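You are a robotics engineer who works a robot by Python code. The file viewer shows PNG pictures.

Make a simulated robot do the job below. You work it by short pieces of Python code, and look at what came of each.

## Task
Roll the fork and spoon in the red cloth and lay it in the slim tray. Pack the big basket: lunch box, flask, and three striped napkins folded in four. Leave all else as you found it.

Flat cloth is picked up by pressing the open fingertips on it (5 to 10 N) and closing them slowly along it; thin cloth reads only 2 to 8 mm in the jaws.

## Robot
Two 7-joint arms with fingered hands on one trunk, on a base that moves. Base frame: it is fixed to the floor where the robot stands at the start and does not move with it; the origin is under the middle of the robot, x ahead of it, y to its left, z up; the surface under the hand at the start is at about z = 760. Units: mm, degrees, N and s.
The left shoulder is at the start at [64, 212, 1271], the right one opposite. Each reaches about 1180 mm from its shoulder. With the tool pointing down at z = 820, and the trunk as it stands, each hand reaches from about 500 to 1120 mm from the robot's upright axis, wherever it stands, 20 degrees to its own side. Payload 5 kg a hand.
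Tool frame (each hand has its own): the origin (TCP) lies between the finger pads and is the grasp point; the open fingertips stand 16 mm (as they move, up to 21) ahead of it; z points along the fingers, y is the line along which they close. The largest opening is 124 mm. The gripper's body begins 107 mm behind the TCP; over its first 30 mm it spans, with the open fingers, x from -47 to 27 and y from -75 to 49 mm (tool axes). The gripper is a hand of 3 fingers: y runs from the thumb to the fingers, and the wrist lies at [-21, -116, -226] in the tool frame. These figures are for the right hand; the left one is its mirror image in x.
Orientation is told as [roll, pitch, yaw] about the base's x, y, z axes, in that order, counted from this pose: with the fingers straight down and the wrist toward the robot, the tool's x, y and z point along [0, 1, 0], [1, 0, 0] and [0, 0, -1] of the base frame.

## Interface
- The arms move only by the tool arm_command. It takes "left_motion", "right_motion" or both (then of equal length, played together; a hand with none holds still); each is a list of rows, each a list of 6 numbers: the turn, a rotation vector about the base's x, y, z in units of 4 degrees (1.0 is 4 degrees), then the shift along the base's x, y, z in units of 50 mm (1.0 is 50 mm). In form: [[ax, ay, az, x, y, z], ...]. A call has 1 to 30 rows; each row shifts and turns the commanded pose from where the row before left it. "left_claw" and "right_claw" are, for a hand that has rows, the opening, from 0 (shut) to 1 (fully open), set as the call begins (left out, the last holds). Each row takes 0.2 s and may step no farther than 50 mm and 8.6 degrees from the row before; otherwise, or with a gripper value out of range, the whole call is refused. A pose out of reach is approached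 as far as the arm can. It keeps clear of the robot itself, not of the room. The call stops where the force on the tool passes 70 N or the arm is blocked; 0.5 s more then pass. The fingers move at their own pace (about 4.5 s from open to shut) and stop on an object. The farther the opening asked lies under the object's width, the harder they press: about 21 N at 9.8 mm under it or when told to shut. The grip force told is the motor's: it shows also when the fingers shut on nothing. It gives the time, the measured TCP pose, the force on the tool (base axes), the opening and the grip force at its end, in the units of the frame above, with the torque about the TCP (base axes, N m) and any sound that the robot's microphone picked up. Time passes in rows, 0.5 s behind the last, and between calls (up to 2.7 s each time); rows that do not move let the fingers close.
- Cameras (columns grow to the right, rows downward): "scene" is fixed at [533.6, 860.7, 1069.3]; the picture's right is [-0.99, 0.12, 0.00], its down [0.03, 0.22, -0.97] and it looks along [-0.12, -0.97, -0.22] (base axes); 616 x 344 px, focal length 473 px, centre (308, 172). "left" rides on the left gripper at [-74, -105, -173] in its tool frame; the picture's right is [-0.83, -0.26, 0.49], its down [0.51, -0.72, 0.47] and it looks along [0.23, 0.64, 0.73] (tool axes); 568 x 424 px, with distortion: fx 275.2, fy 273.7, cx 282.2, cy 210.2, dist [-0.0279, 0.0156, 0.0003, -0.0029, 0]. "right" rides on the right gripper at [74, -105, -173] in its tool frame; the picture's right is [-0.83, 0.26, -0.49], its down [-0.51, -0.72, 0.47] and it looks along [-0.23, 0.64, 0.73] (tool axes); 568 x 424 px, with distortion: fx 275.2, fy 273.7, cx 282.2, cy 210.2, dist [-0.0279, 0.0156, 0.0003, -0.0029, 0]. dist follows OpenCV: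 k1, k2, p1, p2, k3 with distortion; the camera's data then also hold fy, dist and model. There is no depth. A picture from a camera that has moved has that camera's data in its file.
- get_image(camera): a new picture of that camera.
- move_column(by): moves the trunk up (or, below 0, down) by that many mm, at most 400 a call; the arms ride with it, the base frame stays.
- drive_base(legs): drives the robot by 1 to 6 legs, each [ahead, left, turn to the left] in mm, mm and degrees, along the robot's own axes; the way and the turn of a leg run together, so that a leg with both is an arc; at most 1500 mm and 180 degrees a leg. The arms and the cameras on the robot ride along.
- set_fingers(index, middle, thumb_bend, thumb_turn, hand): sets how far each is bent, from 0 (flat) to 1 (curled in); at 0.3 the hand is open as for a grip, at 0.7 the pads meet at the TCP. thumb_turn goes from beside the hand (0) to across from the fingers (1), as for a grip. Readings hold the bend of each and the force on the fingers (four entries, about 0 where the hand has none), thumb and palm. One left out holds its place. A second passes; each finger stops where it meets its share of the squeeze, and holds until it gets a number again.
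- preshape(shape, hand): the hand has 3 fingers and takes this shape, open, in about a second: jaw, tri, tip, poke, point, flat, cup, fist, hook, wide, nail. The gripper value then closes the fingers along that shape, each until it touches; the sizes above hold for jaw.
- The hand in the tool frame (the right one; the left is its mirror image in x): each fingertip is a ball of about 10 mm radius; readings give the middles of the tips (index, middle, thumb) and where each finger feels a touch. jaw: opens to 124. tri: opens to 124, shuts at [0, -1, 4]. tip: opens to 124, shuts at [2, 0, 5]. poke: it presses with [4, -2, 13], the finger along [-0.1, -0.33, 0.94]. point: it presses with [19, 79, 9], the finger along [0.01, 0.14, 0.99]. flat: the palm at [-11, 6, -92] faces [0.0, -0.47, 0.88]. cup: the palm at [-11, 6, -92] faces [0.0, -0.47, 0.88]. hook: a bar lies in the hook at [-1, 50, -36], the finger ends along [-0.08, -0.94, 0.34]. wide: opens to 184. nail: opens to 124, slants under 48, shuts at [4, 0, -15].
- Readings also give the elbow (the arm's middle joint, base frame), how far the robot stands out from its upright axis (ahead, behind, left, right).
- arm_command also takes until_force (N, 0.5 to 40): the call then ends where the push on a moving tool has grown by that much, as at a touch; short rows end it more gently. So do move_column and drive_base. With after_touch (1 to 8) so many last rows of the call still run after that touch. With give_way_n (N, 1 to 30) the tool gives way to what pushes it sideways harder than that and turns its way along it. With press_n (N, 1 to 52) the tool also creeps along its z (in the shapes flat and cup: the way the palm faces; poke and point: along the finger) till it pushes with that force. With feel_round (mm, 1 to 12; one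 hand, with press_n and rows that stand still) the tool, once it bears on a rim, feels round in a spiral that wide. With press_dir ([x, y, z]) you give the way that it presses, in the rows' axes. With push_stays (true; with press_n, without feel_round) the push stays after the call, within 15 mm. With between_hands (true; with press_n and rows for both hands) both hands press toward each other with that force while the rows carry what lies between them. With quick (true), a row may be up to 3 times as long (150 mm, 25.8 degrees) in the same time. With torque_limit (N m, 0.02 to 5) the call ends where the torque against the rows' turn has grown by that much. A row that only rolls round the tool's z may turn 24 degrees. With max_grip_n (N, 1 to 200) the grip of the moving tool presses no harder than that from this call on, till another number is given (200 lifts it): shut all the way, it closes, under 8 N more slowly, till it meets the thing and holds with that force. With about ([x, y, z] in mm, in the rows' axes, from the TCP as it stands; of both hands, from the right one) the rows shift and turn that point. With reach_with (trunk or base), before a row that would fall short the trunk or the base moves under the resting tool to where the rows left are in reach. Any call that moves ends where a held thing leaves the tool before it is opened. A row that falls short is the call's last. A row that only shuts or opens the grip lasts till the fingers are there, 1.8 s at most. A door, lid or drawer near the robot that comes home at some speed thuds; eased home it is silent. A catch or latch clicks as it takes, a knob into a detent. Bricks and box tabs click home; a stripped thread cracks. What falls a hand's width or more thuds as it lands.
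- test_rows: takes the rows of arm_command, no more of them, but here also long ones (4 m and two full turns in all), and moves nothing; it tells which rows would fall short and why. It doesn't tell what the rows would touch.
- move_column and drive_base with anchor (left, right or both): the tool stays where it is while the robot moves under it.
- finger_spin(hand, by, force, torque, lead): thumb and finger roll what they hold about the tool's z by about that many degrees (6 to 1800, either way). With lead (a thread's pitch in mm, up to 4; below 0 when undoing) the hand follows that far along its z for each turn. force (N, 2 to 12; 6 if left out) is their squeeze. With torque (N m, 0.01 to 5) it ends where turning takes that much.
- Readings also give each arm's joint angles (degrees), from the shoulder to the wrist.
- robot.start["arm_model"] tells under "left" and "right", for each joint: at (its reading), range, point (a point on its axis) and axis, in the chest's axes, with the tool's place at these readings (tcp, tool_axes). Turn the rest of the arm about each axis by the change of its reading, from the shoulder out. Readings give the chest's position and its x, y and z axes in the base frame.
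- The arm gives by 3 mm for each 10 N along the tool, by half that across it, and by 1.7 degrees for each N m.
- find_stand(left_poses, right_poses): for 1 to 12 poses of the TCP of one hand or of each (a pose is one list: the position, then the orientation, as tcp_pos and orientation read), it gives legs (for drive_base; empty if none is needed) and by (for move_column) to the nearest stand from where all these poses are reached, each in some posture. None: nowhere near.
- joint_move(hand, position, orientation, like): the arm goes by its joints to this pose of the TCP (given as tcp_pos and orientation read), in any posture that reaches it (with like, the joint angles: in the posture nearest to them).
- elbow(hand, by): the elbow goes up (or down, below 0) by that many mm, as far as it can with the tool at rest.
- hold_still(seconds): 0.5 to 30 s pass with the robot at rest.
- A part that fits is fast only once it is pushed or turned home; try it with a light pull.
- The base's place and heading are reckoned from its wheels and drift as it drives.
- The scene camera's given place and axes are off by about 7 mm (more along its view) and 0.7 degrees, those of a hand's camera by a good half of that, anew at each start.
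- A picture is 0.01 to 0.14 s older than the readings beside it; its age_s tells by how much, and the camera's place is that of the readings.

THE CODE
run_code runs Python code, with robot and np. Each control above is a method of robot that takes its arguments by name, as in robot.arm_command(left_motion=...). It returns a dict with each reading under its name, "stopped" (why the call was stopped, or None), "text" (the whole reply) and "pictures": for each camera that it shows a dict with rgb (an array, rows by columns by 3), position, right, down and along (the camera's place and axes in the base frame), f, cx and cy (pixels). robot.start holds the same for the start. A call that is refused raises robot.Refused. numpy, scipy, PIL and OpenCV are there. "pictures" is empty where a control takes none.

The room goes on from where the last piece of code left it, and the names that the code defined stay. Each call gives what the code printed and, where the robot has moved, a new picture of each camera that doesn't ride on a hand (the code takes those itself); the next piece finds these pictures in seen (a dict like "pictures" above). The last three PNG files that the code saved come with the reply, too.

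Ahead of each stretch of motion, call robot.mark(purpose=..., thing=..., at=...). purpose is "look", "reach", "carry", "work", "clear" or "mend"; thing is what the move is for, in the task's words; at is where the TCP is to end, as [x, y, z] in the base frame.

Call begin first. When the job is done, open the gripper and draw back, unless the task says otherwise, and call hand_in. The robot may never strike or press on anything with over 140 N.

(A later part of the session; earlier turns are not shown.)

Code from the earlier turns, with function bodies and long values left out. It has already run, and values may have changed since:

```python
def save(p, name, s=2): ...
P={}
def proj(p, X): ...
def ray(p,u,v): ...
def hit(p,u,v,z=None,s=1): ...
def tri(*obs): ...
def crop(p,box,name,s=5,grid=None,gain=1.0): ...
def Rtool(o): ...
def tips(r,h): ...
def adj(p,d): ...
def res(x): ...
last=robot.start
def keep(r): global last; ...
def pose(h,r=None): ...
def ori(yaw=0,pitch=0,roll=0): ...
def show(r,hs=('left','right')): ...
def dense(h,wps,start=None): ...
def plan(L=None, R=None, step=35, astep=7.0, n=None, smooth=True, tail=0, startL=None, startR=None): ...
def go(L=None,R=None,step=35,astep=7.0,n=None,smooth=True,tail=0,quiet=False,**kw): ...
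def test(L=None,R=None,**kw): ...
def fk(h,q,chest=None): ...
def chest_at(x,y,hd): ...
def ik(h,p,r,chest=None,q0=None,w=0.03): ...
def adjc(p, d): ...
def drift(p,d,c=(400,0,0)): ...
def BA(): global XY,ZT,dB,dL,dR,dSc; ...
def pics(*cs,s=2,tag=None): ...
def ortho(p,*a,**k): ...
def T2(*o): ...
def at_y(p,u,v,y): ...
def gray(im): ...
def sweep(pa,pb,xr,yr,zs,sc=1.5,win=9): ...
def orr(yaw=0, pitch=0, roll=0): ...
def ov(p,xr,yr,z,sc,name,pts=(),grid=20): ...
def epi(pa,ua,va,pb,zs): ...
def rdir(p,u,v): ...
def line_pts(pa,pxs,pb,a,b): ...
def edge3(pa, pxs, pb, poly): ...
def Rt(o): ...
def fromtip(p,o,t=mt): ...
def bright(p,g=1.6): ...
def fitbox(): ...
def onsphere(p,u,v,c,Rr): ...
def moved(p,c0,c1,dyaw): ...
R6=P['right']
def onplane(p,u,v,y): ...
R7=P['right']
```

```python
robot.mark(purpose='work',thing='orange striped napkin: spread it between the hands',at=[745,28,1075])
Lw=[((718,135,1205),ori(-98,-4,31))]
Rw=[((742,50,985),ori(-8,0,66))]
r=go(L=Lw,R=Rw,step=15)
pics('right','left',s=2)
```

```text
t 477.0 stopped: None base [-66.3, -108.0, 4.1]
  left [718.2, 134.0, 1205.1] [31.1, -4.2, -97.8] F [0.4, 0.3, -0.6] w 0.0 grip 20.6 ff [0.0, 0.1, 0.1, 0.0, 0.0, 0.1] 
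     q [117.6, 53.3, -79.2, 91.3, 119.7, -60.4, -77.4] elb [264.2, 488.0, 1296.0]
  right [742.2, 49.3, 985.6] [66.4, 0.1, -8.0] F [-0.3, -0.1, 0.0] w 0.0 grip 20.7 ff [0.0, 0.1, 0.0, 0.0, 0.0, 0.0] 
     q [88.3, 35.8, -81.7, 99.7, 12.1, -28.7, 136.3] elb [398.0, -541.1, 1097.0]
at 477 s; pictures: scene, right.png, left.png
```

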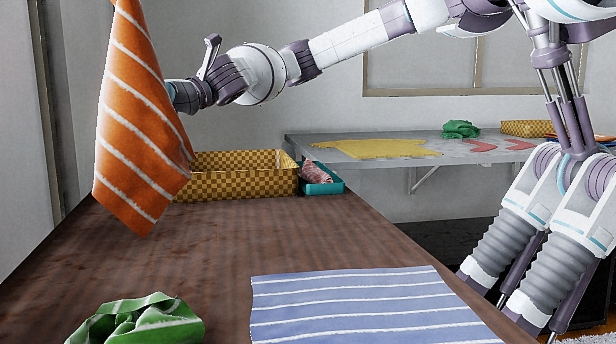

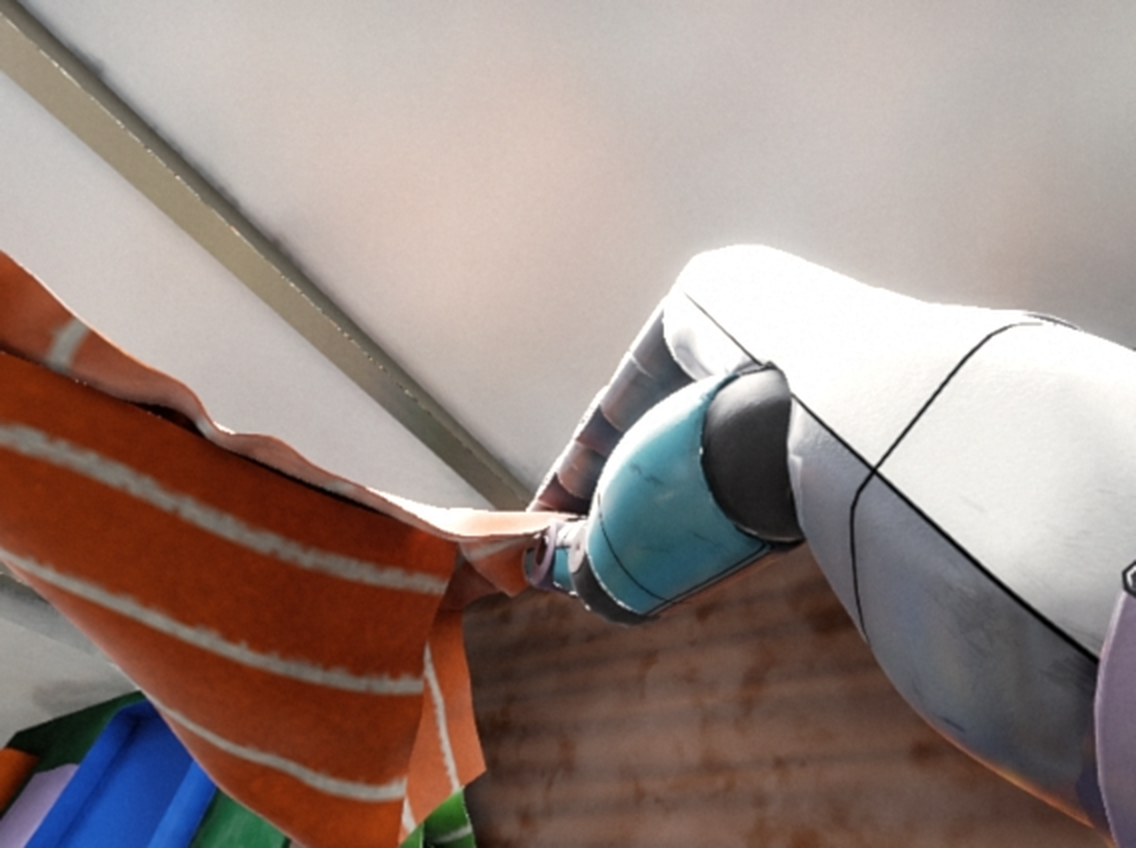

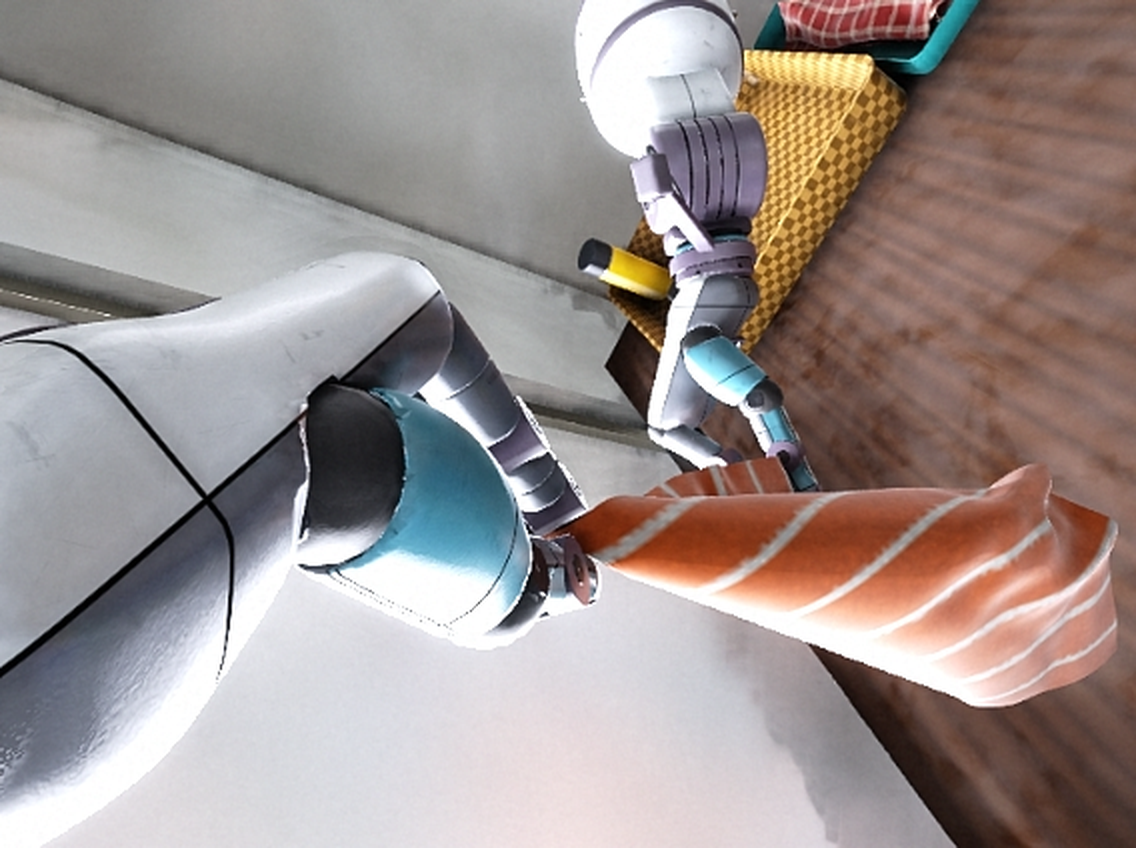

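```python
Lw=[((722,142,1145),ori(-88,-2,34)),((728,148,1070),ori(-76,0,38))]
Rw=[((746,-50,1005),ori(-2,-4,42)),((748,-90,1066),ori(5,-8,15))]
for a,b in zip(Lw,Rw): print(np.linalg.norm(np.array(a[0])-b[0]))
t=test(Lw,Rw)
if t['text'].startswith('every'):
    r=go(L=Lw,R=Rw,step=17,tail=2)
    pics('right','left','scene',s=2)
    crop(P['scene'],(60,30,230,290),'scene.png',4,gain=1.4)
```

```text
238.83048381645088
238.8723508487326
7 rows: every row is in reach
left fingertips at the last pose, as now bent (base frame): [[727.0, 146.0, 1064.0], [743.0, 150.0, 1076.0], [729.0, 162.0, 1069.0]]
right fingertips at the last pose, as now bent (base frame): [[752.0, -84.0, 1063.0], [751.0, -103.0, 1058.0], [738.0, -91.0, 1060.0]]
t 483.2 stopped: None base [-66.3, -108.0, 4.1]
  left [727.5, 147.8, 1070.8] [38.1, -0.1, -76.2] F [0.6, -1.9, -0.3] w 0.0 grip 20.6 ff [0.0, 0.0, 0.0, 0.0, 0.1, 0.1] 
     q [115.0, 57.5, -92.5, 105.2, 81.8, -37.5, -41.8] elb [234.9, 508.0, 1276.0]
  right [748.2, -88.8, 1065.9] [14.9, -7.9, 4.8] F [0.1, 2.4, -0.1] w 0.0 grip 20.8 ff [0.1, 0.0, 0.0, 0.0, 0.2, 0.0] 
     q [131.7, 37.9, -114.5, 105.0, 54.4, -47.2, 90.5] elb [412.1, -556.9, 1378.0]
at 484 s; pictures: scene, right.png, left.png, scene.png
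```

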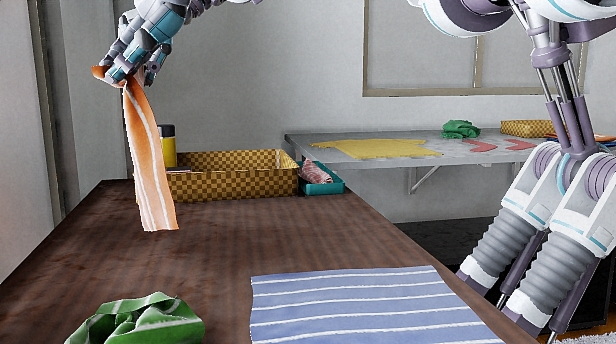

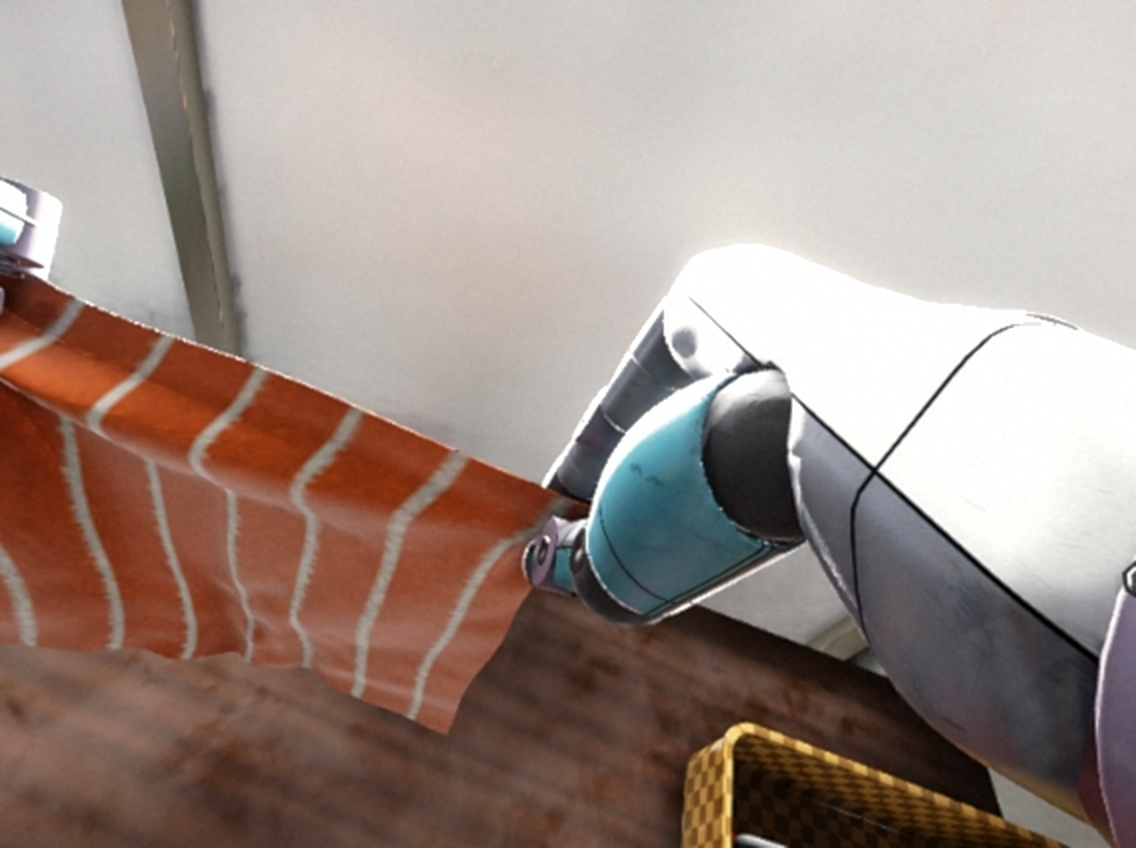

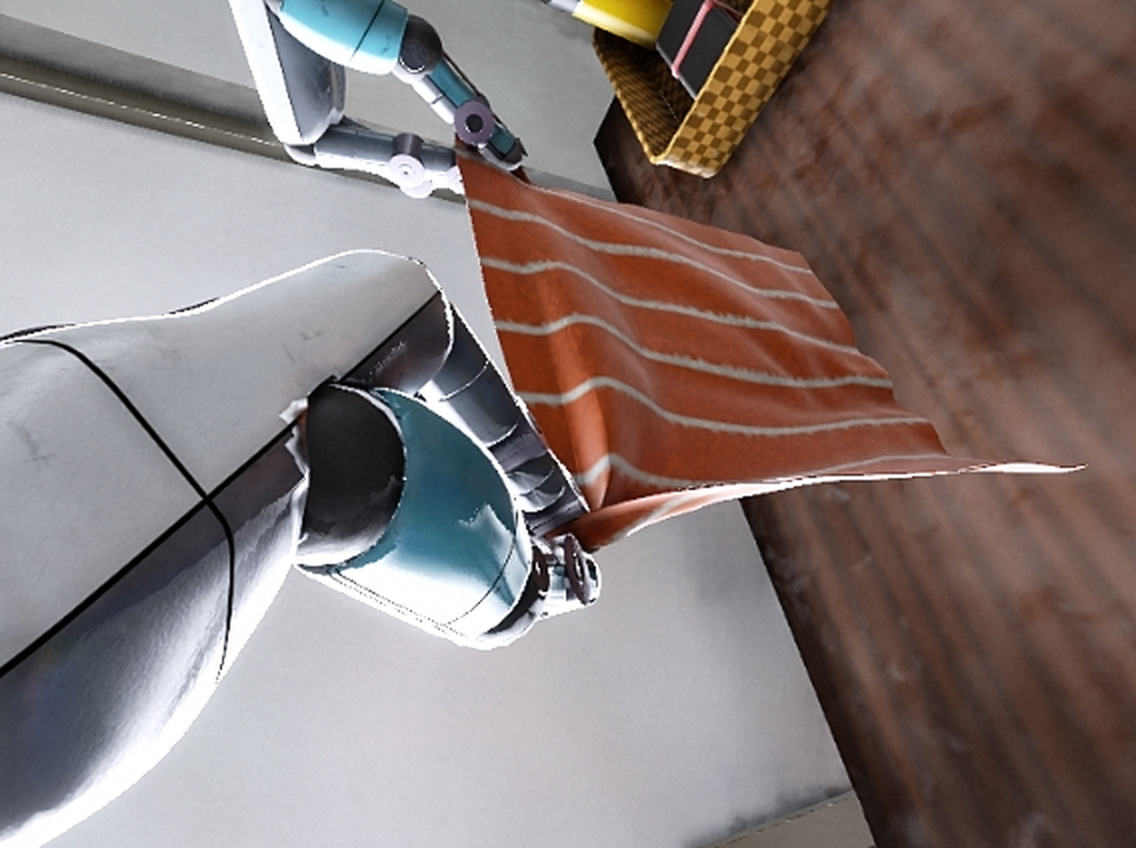

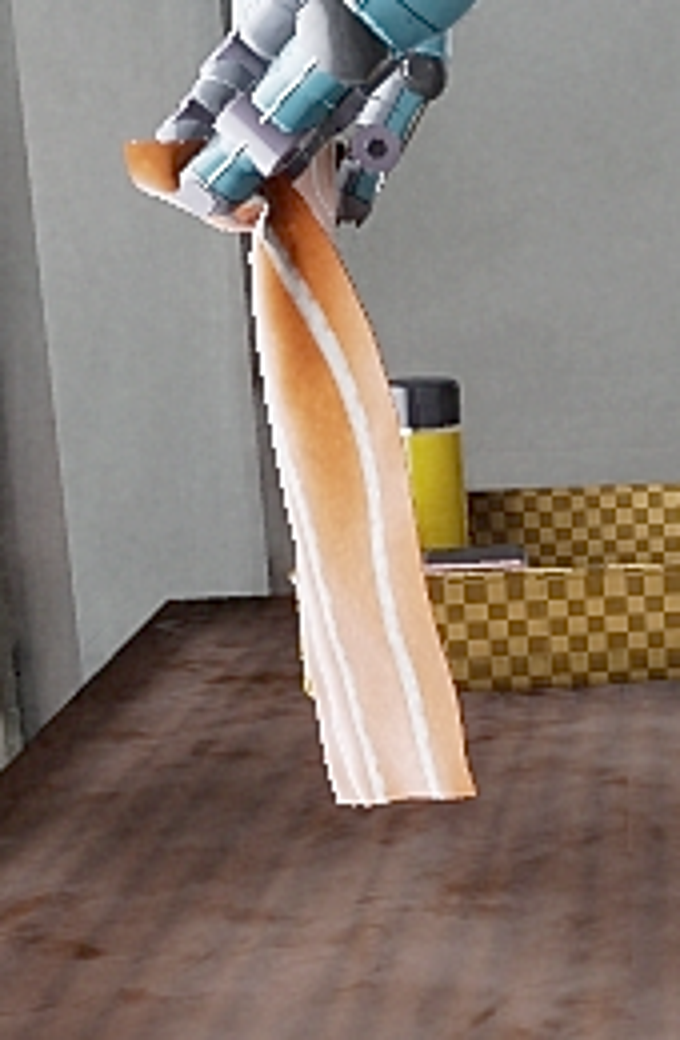

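```python
print(last['clock'],pose('left')[0],pose('right')[0])
L_,R_,S_=P['left'],P['right'],P['scene']
print('B',T2((L_,808,257),(R_,447,734)))
for nm,a,b in [('s1',(812,272),(413,718)),('s2',(838,305),(355,696)),('s3',(860,350),(307,667)),('s4',(892,385),(248,660)),('s5',(930,422),(188,658)),('s6',(950,456),(115,648))]:
    print(nm,T2((L_,*a),(R_,*b)))
print('C',T2((L_,1087,467),(S_,2*(60+476/4),2*(30+797/4))))
print('top',[T2((L_,*a),(R_,*b)) for a,b in [((467,200),(463,453)),((481,261),(357,408)),((495,326),(262,368)),((516,396),(168,335))]])
```

```text
483.2 [ 727.5  147.8 1070.8] [ 748.2  -88.8 1065.9]
B (array([747.5, -83.8, 794.4]), array([0.5, 0.5]))
s1 (array([742.1, -57.7, 810.1]), array([0.1, 0.1]))
s2 (array([735.7, -16.3, 814.1]), array([2., 2.]))
s3 (array([738.5,  22.8, 812.1]), array([2.9, 2.9]))
s4 (array([727.2,  58.7, 815. ]), array([1.6, 1.6]))
s5 (array([714.8,  92. , 815.6]), array([0.3, 0.3]))
s6 (array([699.2, 121.9, 841. ]), array([2.5, 2.5]))
C (array([656.9, 151.6, 836.6]), array([3.8, 3.8]))
top [(array([ 741.1,  -44.2, 1086.9]), array([1.9, 1.9])), (array([ 742.9,   -1.5, 1082.7]), array([1.8, 1.8])), (array([ 744.6,   38.8, 1078.9]), array([1.4, 1.4])), (array([ 743.9,   79. , 1073.8]), array([1.5, 1.5]))]
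at 484 s; pictures: none, as the robot has not moved
```

```python
robot.mark(purpose='work',thing='orange striped napkin: first fold',at=[765,28,1045])
Lw=[((752,152,1052),ori(-116,0,48))]
Rw=[((778,-89,1040),ori(5,-4,5))]
t=test(Lw,Rw)
if t['text'].startswith('every'):
    r=go(L=Lw,R=Rw,n=8,tail=2)
    pics('right','left','scene',s=2)
    crop(P['scene'],(50,30,220,290),'scene.png',4,gain=1.4)
```

```text
5 rows: every row is in reach
left fingertips at the last pose, as now bent (base frame): [[752.0, 151.0, 1046.0], [764.0, 145.0, 1060.0], [762.0, 162.0, 1051.0]]
right fingertips at the last pose, as now bent (base frame): [[782.0, -84.0, 1035.0], [780.0, -105.0, 1034.0], [768.0, -92.0, 1035.0]]
t 486.5 stopped: None base [-66.3, -108.0, 4.1]
  left [752.2, 151.7, 1052.5] [48.5, 0.1, -116.1] F [0.6, -2.7, -0.4] w 0.0 grip 21.1 ff [0.1, 0.0, 0.0, 0.1, 0.0, 0.0] 
     q [100.3, 53.7, -75.6, 85.9, 128.5, -54.4, -121.5] elb [254.0, 489.9, 1205.1]
  right [777.5, -89.1, 1040.5] [4.9, -4.1, 5.3] F [0.2, 2.9, 0.1] w 0.0 grip 21.5 ff [0.0, 0.0, 0.0, 0.0, 0.0, 0.0] 
     q [132.5, 30.7, -117.4, 96.7, 62.1, -51.6, 81.5] elb [436.0, -503.9, 1389.8]
at 487 s; pictures: scene, right.png, left.png, scene.png
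```

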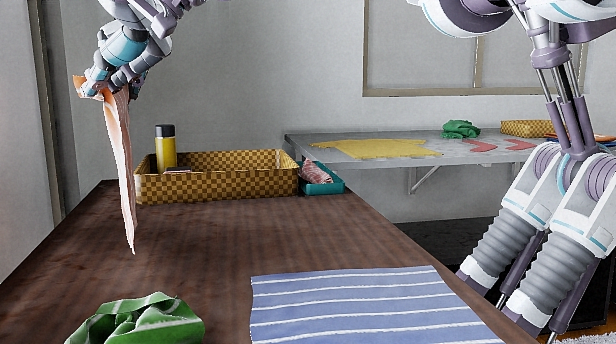

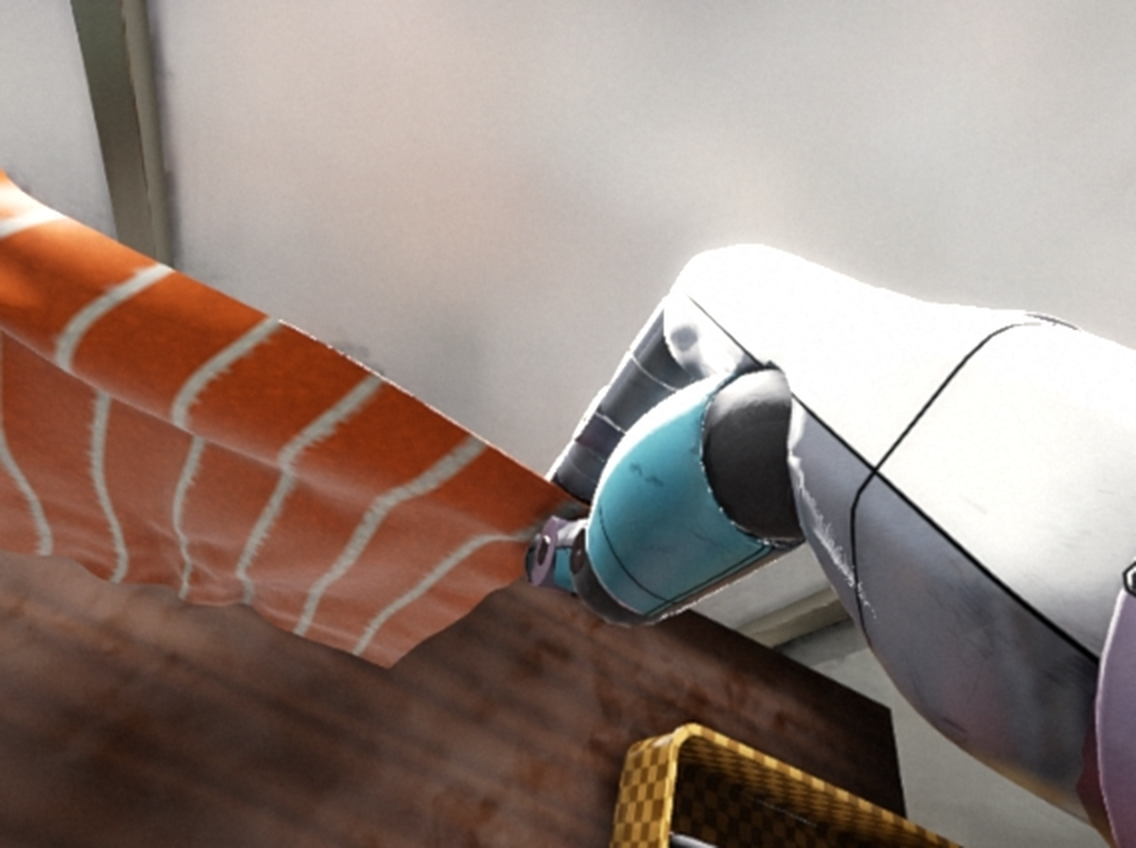

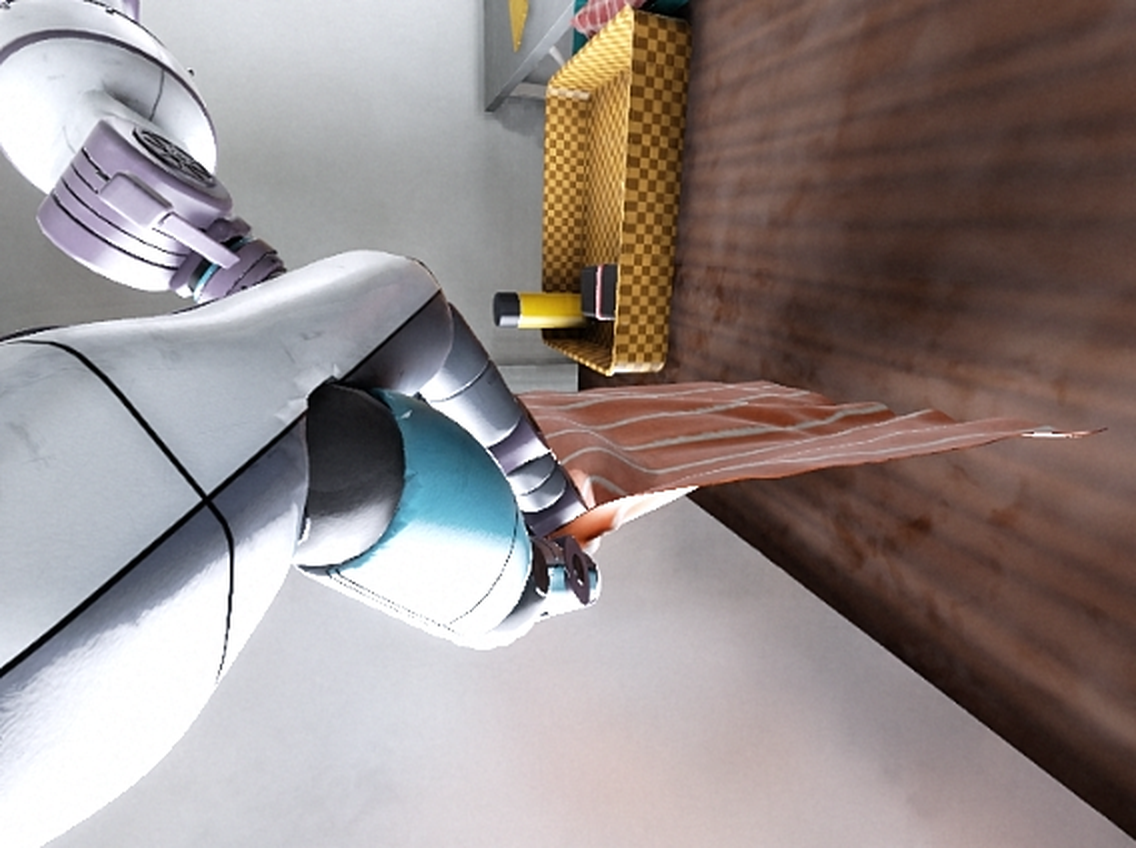

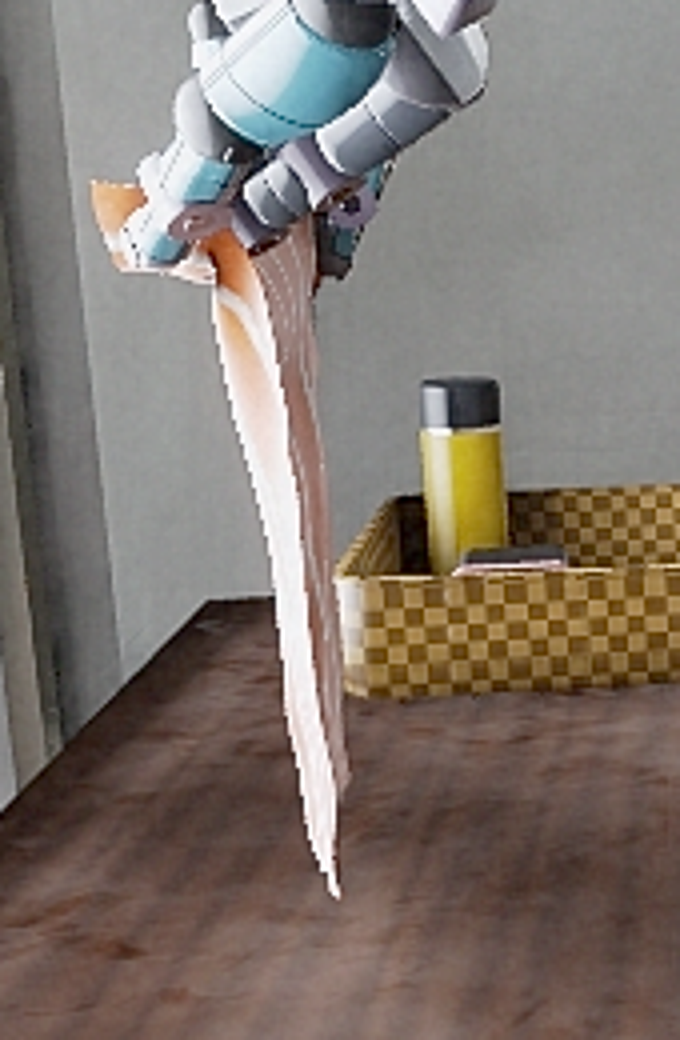

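```python
L_,R_,S_=P['left'],P['right'],P['scene']
print('B',T2((R_,389,668),(S_,2*(50+351/4),2*(30+778/4))),T2((R_,389,668),(L_,765,381)))
print('C',T2((L_,1107,430),(S_,2*(50+337/4),2*(30+897/4))))
Lw=[((730,150,1026),ori(-116,0,48)),((660,144,950),ori(-114,0,46)),((592,138,880),ori(-110,0,42))]
Rw=[((755,-89,1026),ori(5,-4,3)),((685,-95,950),ori(5,-4,3)),((617,-101,880),ori(5,-4,3))]
t=test(Lw,Rw)
```

```text
B (array([778.1, -73. , 776.8]), array([2.9, 2.9])) (array([777.6, -72.4, 782.4]), array([1.8, 1.8]))
C (array([718.1, 189.6, 815. ]), array([1.5, 1.5]))
5 rows: every row is in reach
left fingertips at the last pose, as now bent (base frame): [[591.0, 137.0, 873.0], [606.0, 132.0, 886.0], [601.0, 150.0, 878.0]]
right fingertips at the last pose, as now bent (base frame): [[622.0, -97.0, 875.0], [619.0, -117.0, 875.0], [607.0, -104.0, 875.0]]
at 490 s; pictures: scene
```

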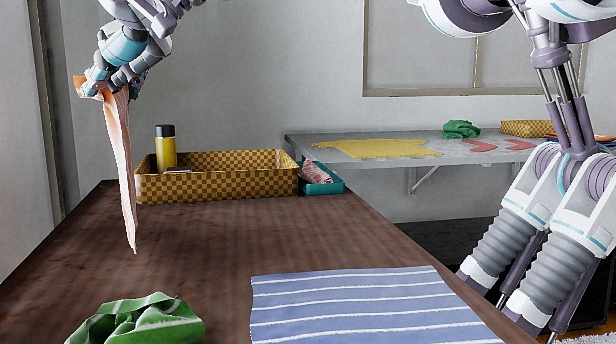

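```python
Lw=[((762,149,1012),ori(-116,0,48)),((738,147,993),ori(-116,0,48)),((670,141,925),ori(-114,0,46)),((598,136,858),ori(-110,0,42))]
Rw=[((775,-87,1036),ori(5,-4,3)),((751,-89,1017),ori(5,-4,3)),((683,-95,949),ori(5,-4,3)),((614,-101,878),ori(5,-4,3))]
for a,b in zip(Lw,Rw): print(np.linalg.norm(np.array(a[0])-b[0]))
t=test(Lw,Rw)
if t['text'].startswith('every'):
    r=go(L=Lw,R=Rw,step=[14,13,16,16])
    pics('right','left','scene',s=2)
    crop(P['scene'],(90,130,290,300),'scene.png',5,gain=1.3)
```

```text
237.57314663067456
237.57314663067456
237.57314663067456
238.37994882120435
6 rows: every row is in reach
left fingertips at the last pose, as now bent (base frame): [[597.0, 135.0, 852.0], [612.0, 130.0, 864.0], [607.0, 148.0, 856.0]]
right fingertips at the last pose, as now bent (base frame): [[619.0, -96.0, 873.0], [616.0, -117.0, 873.0], [604.0, -104.0, 873.0]]
t 496.8 stopped: None base [-66.3, -108.0, 4.1]
  left [598.4, 136.5, 858.1] [41.7, 0.1, -109.8] F [0.6, -2.4, 0.2] w 0.0 grip 21.3 ff [0.0, 0.0, 0.0, 0.0, 0.0, 0.0] 
     q [87.3, 64.1, -85.1, 106.1, 117.6, -33.4, -113.6] elb [163.0, 532.9, 1166.1]
  right [614.7, -100.8, 877.9] [3.0, -4.2, 5.0] F [0.1, 2.6, -0.7] w 0.0 grip 21.3 ff [0.0, 0.0, 0.0, 0.0, 0.0, 0.0] 
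     q [121.3, 34.3, -122.6, 117.7, 34.6, -62.7, 106.8] elb [437.7, -530.9, 1304.9]
at 498 s; pictures: scene, right.png, left.png, scene.png
```

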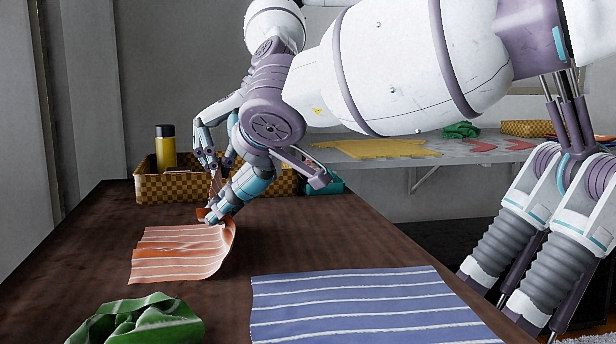

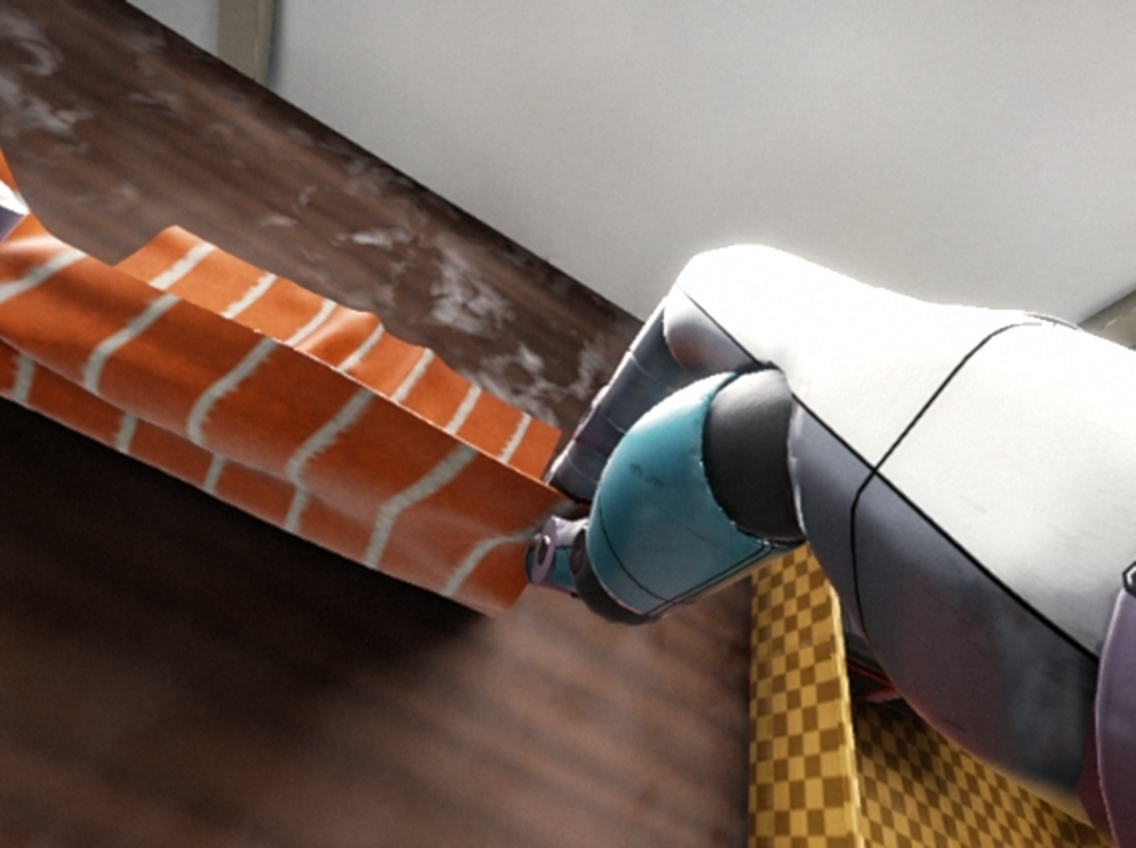

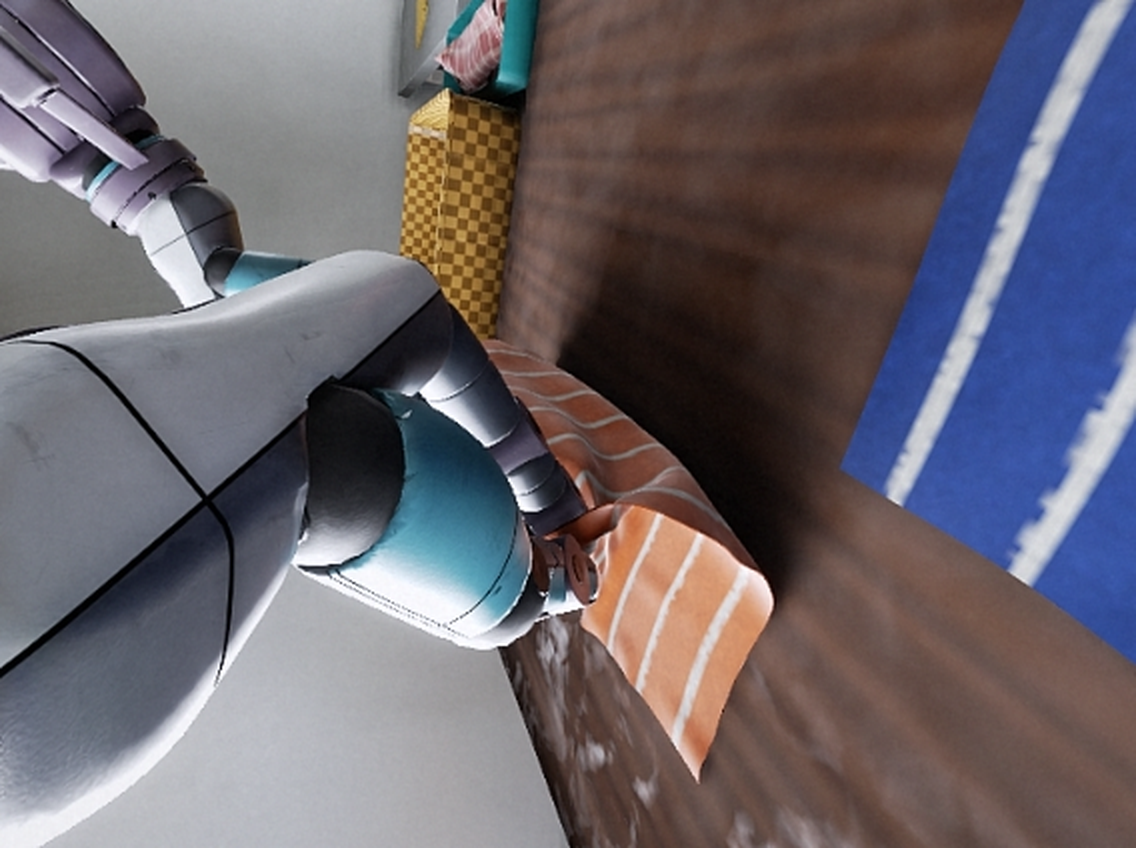

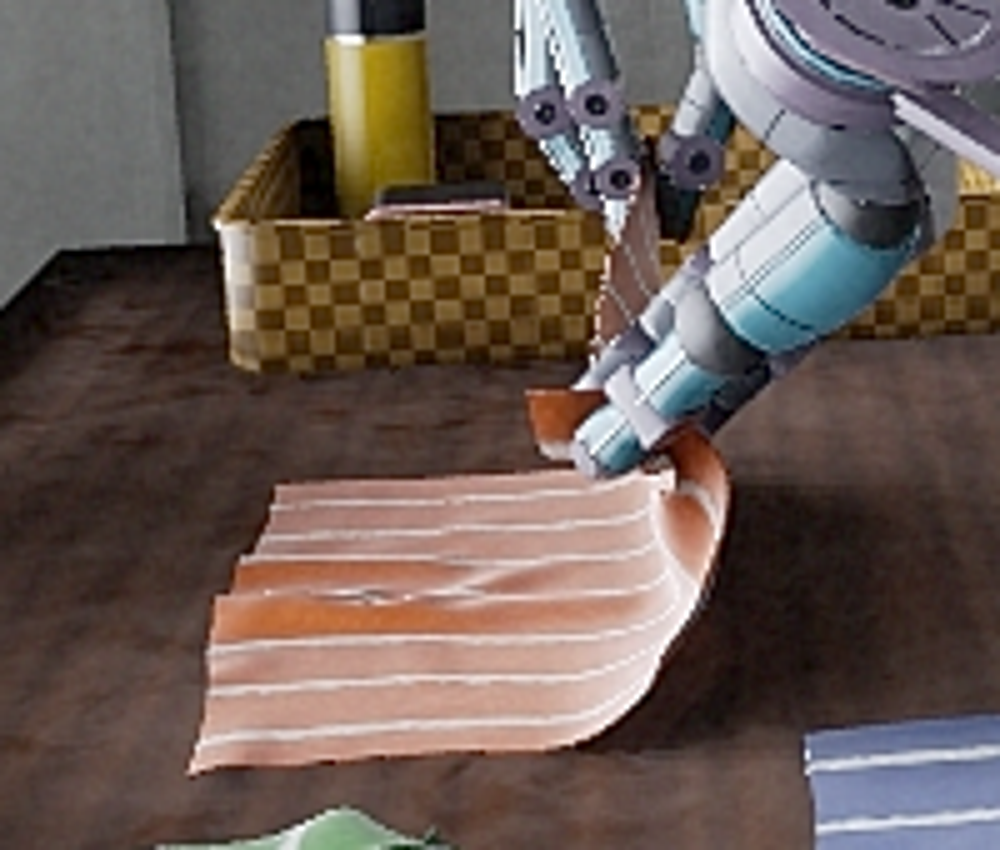

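```python
L_,R_,S_=P['left'],P['right'],P['scene']
print('C',hit(R_,175,226,763,2).round(),hit(L_,698,782,763,2).round(),hit(S_,90+190/5,130+773/5,763).round())
print('B',hit(R_,561,432,763,2).round(),hit(S_,90+277/5,130+486/5,763).round())
print('bend',hit(R_,492,616,775,2).round(),hit(S_,90+590/5,130+742/5,764).round(),hit(S_,90+620/5,130+470/5,764).round())
crop(S_,(180,190,250,250),'a.png',14,gain=1.3)
crop(L_,(250,220,400,330),'b.png',7,gain=1.2)
```

```text
C [739. 176. 763.] [742. 168. 763.] [735. 177. 763.]
B [ 770. -104.  763.] [766. -94. 763.]
bend [ 618. -111.  775.] [619. 172. 764.] [628. -95. 764.]
at 498 s; pictures: a.png, b.png
```

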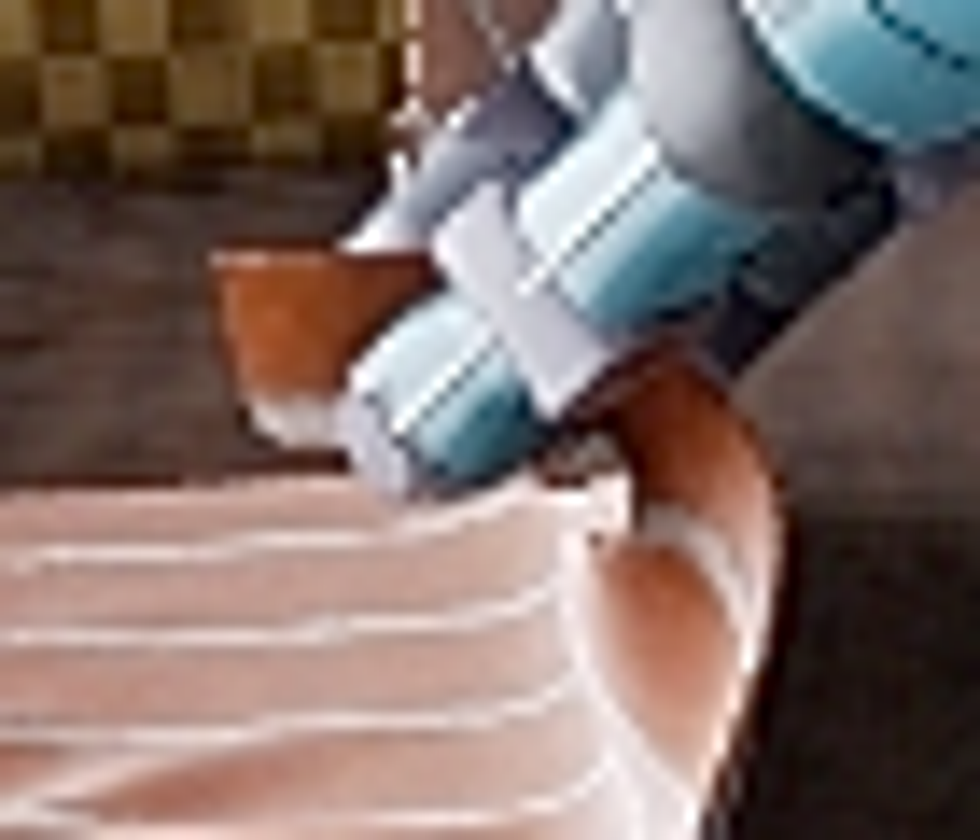

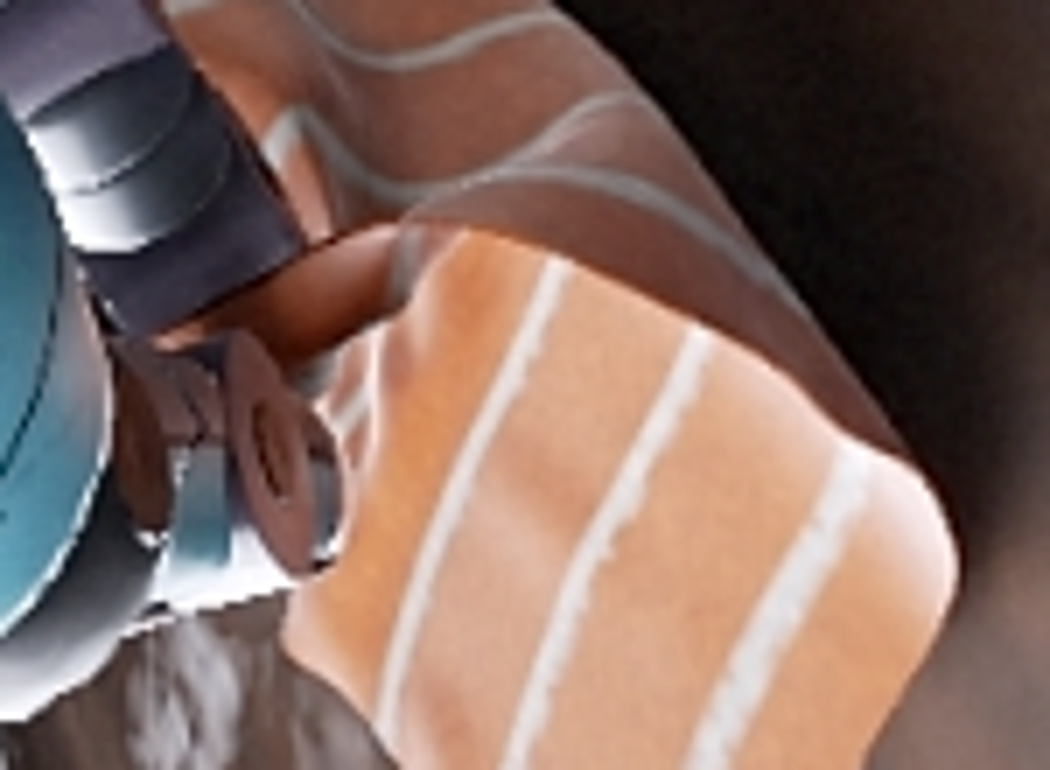

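```python
Lw=[((640,140,856),ori(-106,-3,40)),((690,144,826),ori(-100,-10,34)),((716,146,795),ori(-96,-15,30))]
Rw=[((660,-96,870),ori(5,3,2)),((708,-90,830),ori(5,12,0)),((736,-87,790),ori(5,20,0))]
for a,b in zip(Lw,Rw): print(np.linalg.norm(np.array(a[0])-b[0]))
t=test(Lw,Rw)
if t['text'].startswith('every'):
    r=go(L=Lw,R=Rw,step=[15,15,11])
    pics('right','left','scene',s=2)
    crop(P['scene'],(90,180,250,300),'scene.png',7,gain=1.3)
```

```text
237.25935176510956
234.72537144501445
233.91023919443973
4 rows: every row is in reach
left fingertips at the last pose, as now bent (base frame): [[714.0, 143.0, 789.0], [732.0, 144.0, 798.0], [722.0, 158.0, 789.0]]
right fingertips at the last pose, as now bent (base frame): [[737.0, -83.0, 784.0], [736.0, -103.0, 786.0], [724.0, -90.0, 790.0]]
t 503.4 stopped: None base [-66.3, -108.0, 4.1]
  left [715.6, 146.3, 794.2] [30.0, -14.6, -96.1] F [0.4, 0.1, -0.2] w 0.0 grip 21.1 ff [0.0, 0.0, 0.0, 0.0, 0.1, 0.0] 
     q [83.3, 49.4, -79.6, 77.8, 135.2, -41.8, -115.2] elb [245.0, 465.0, 1103.9]
  right [734.7, -87.3, 790.0] [-0.2, 20.3, 4.7] F [0.0, 0.3, 0.1] w 0.0 grip 20.8 ff [0.0, 0.0, 0.0, 0.1, 0.1, 0.0] 
     q [115.0, 20.2, -121.8, 77.4, 81.0, -51.1, 64.2] elb [477.8, -419.9, 1259.8]
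at 504 s; pictures: scene, right.png, left.png, scene.png
```

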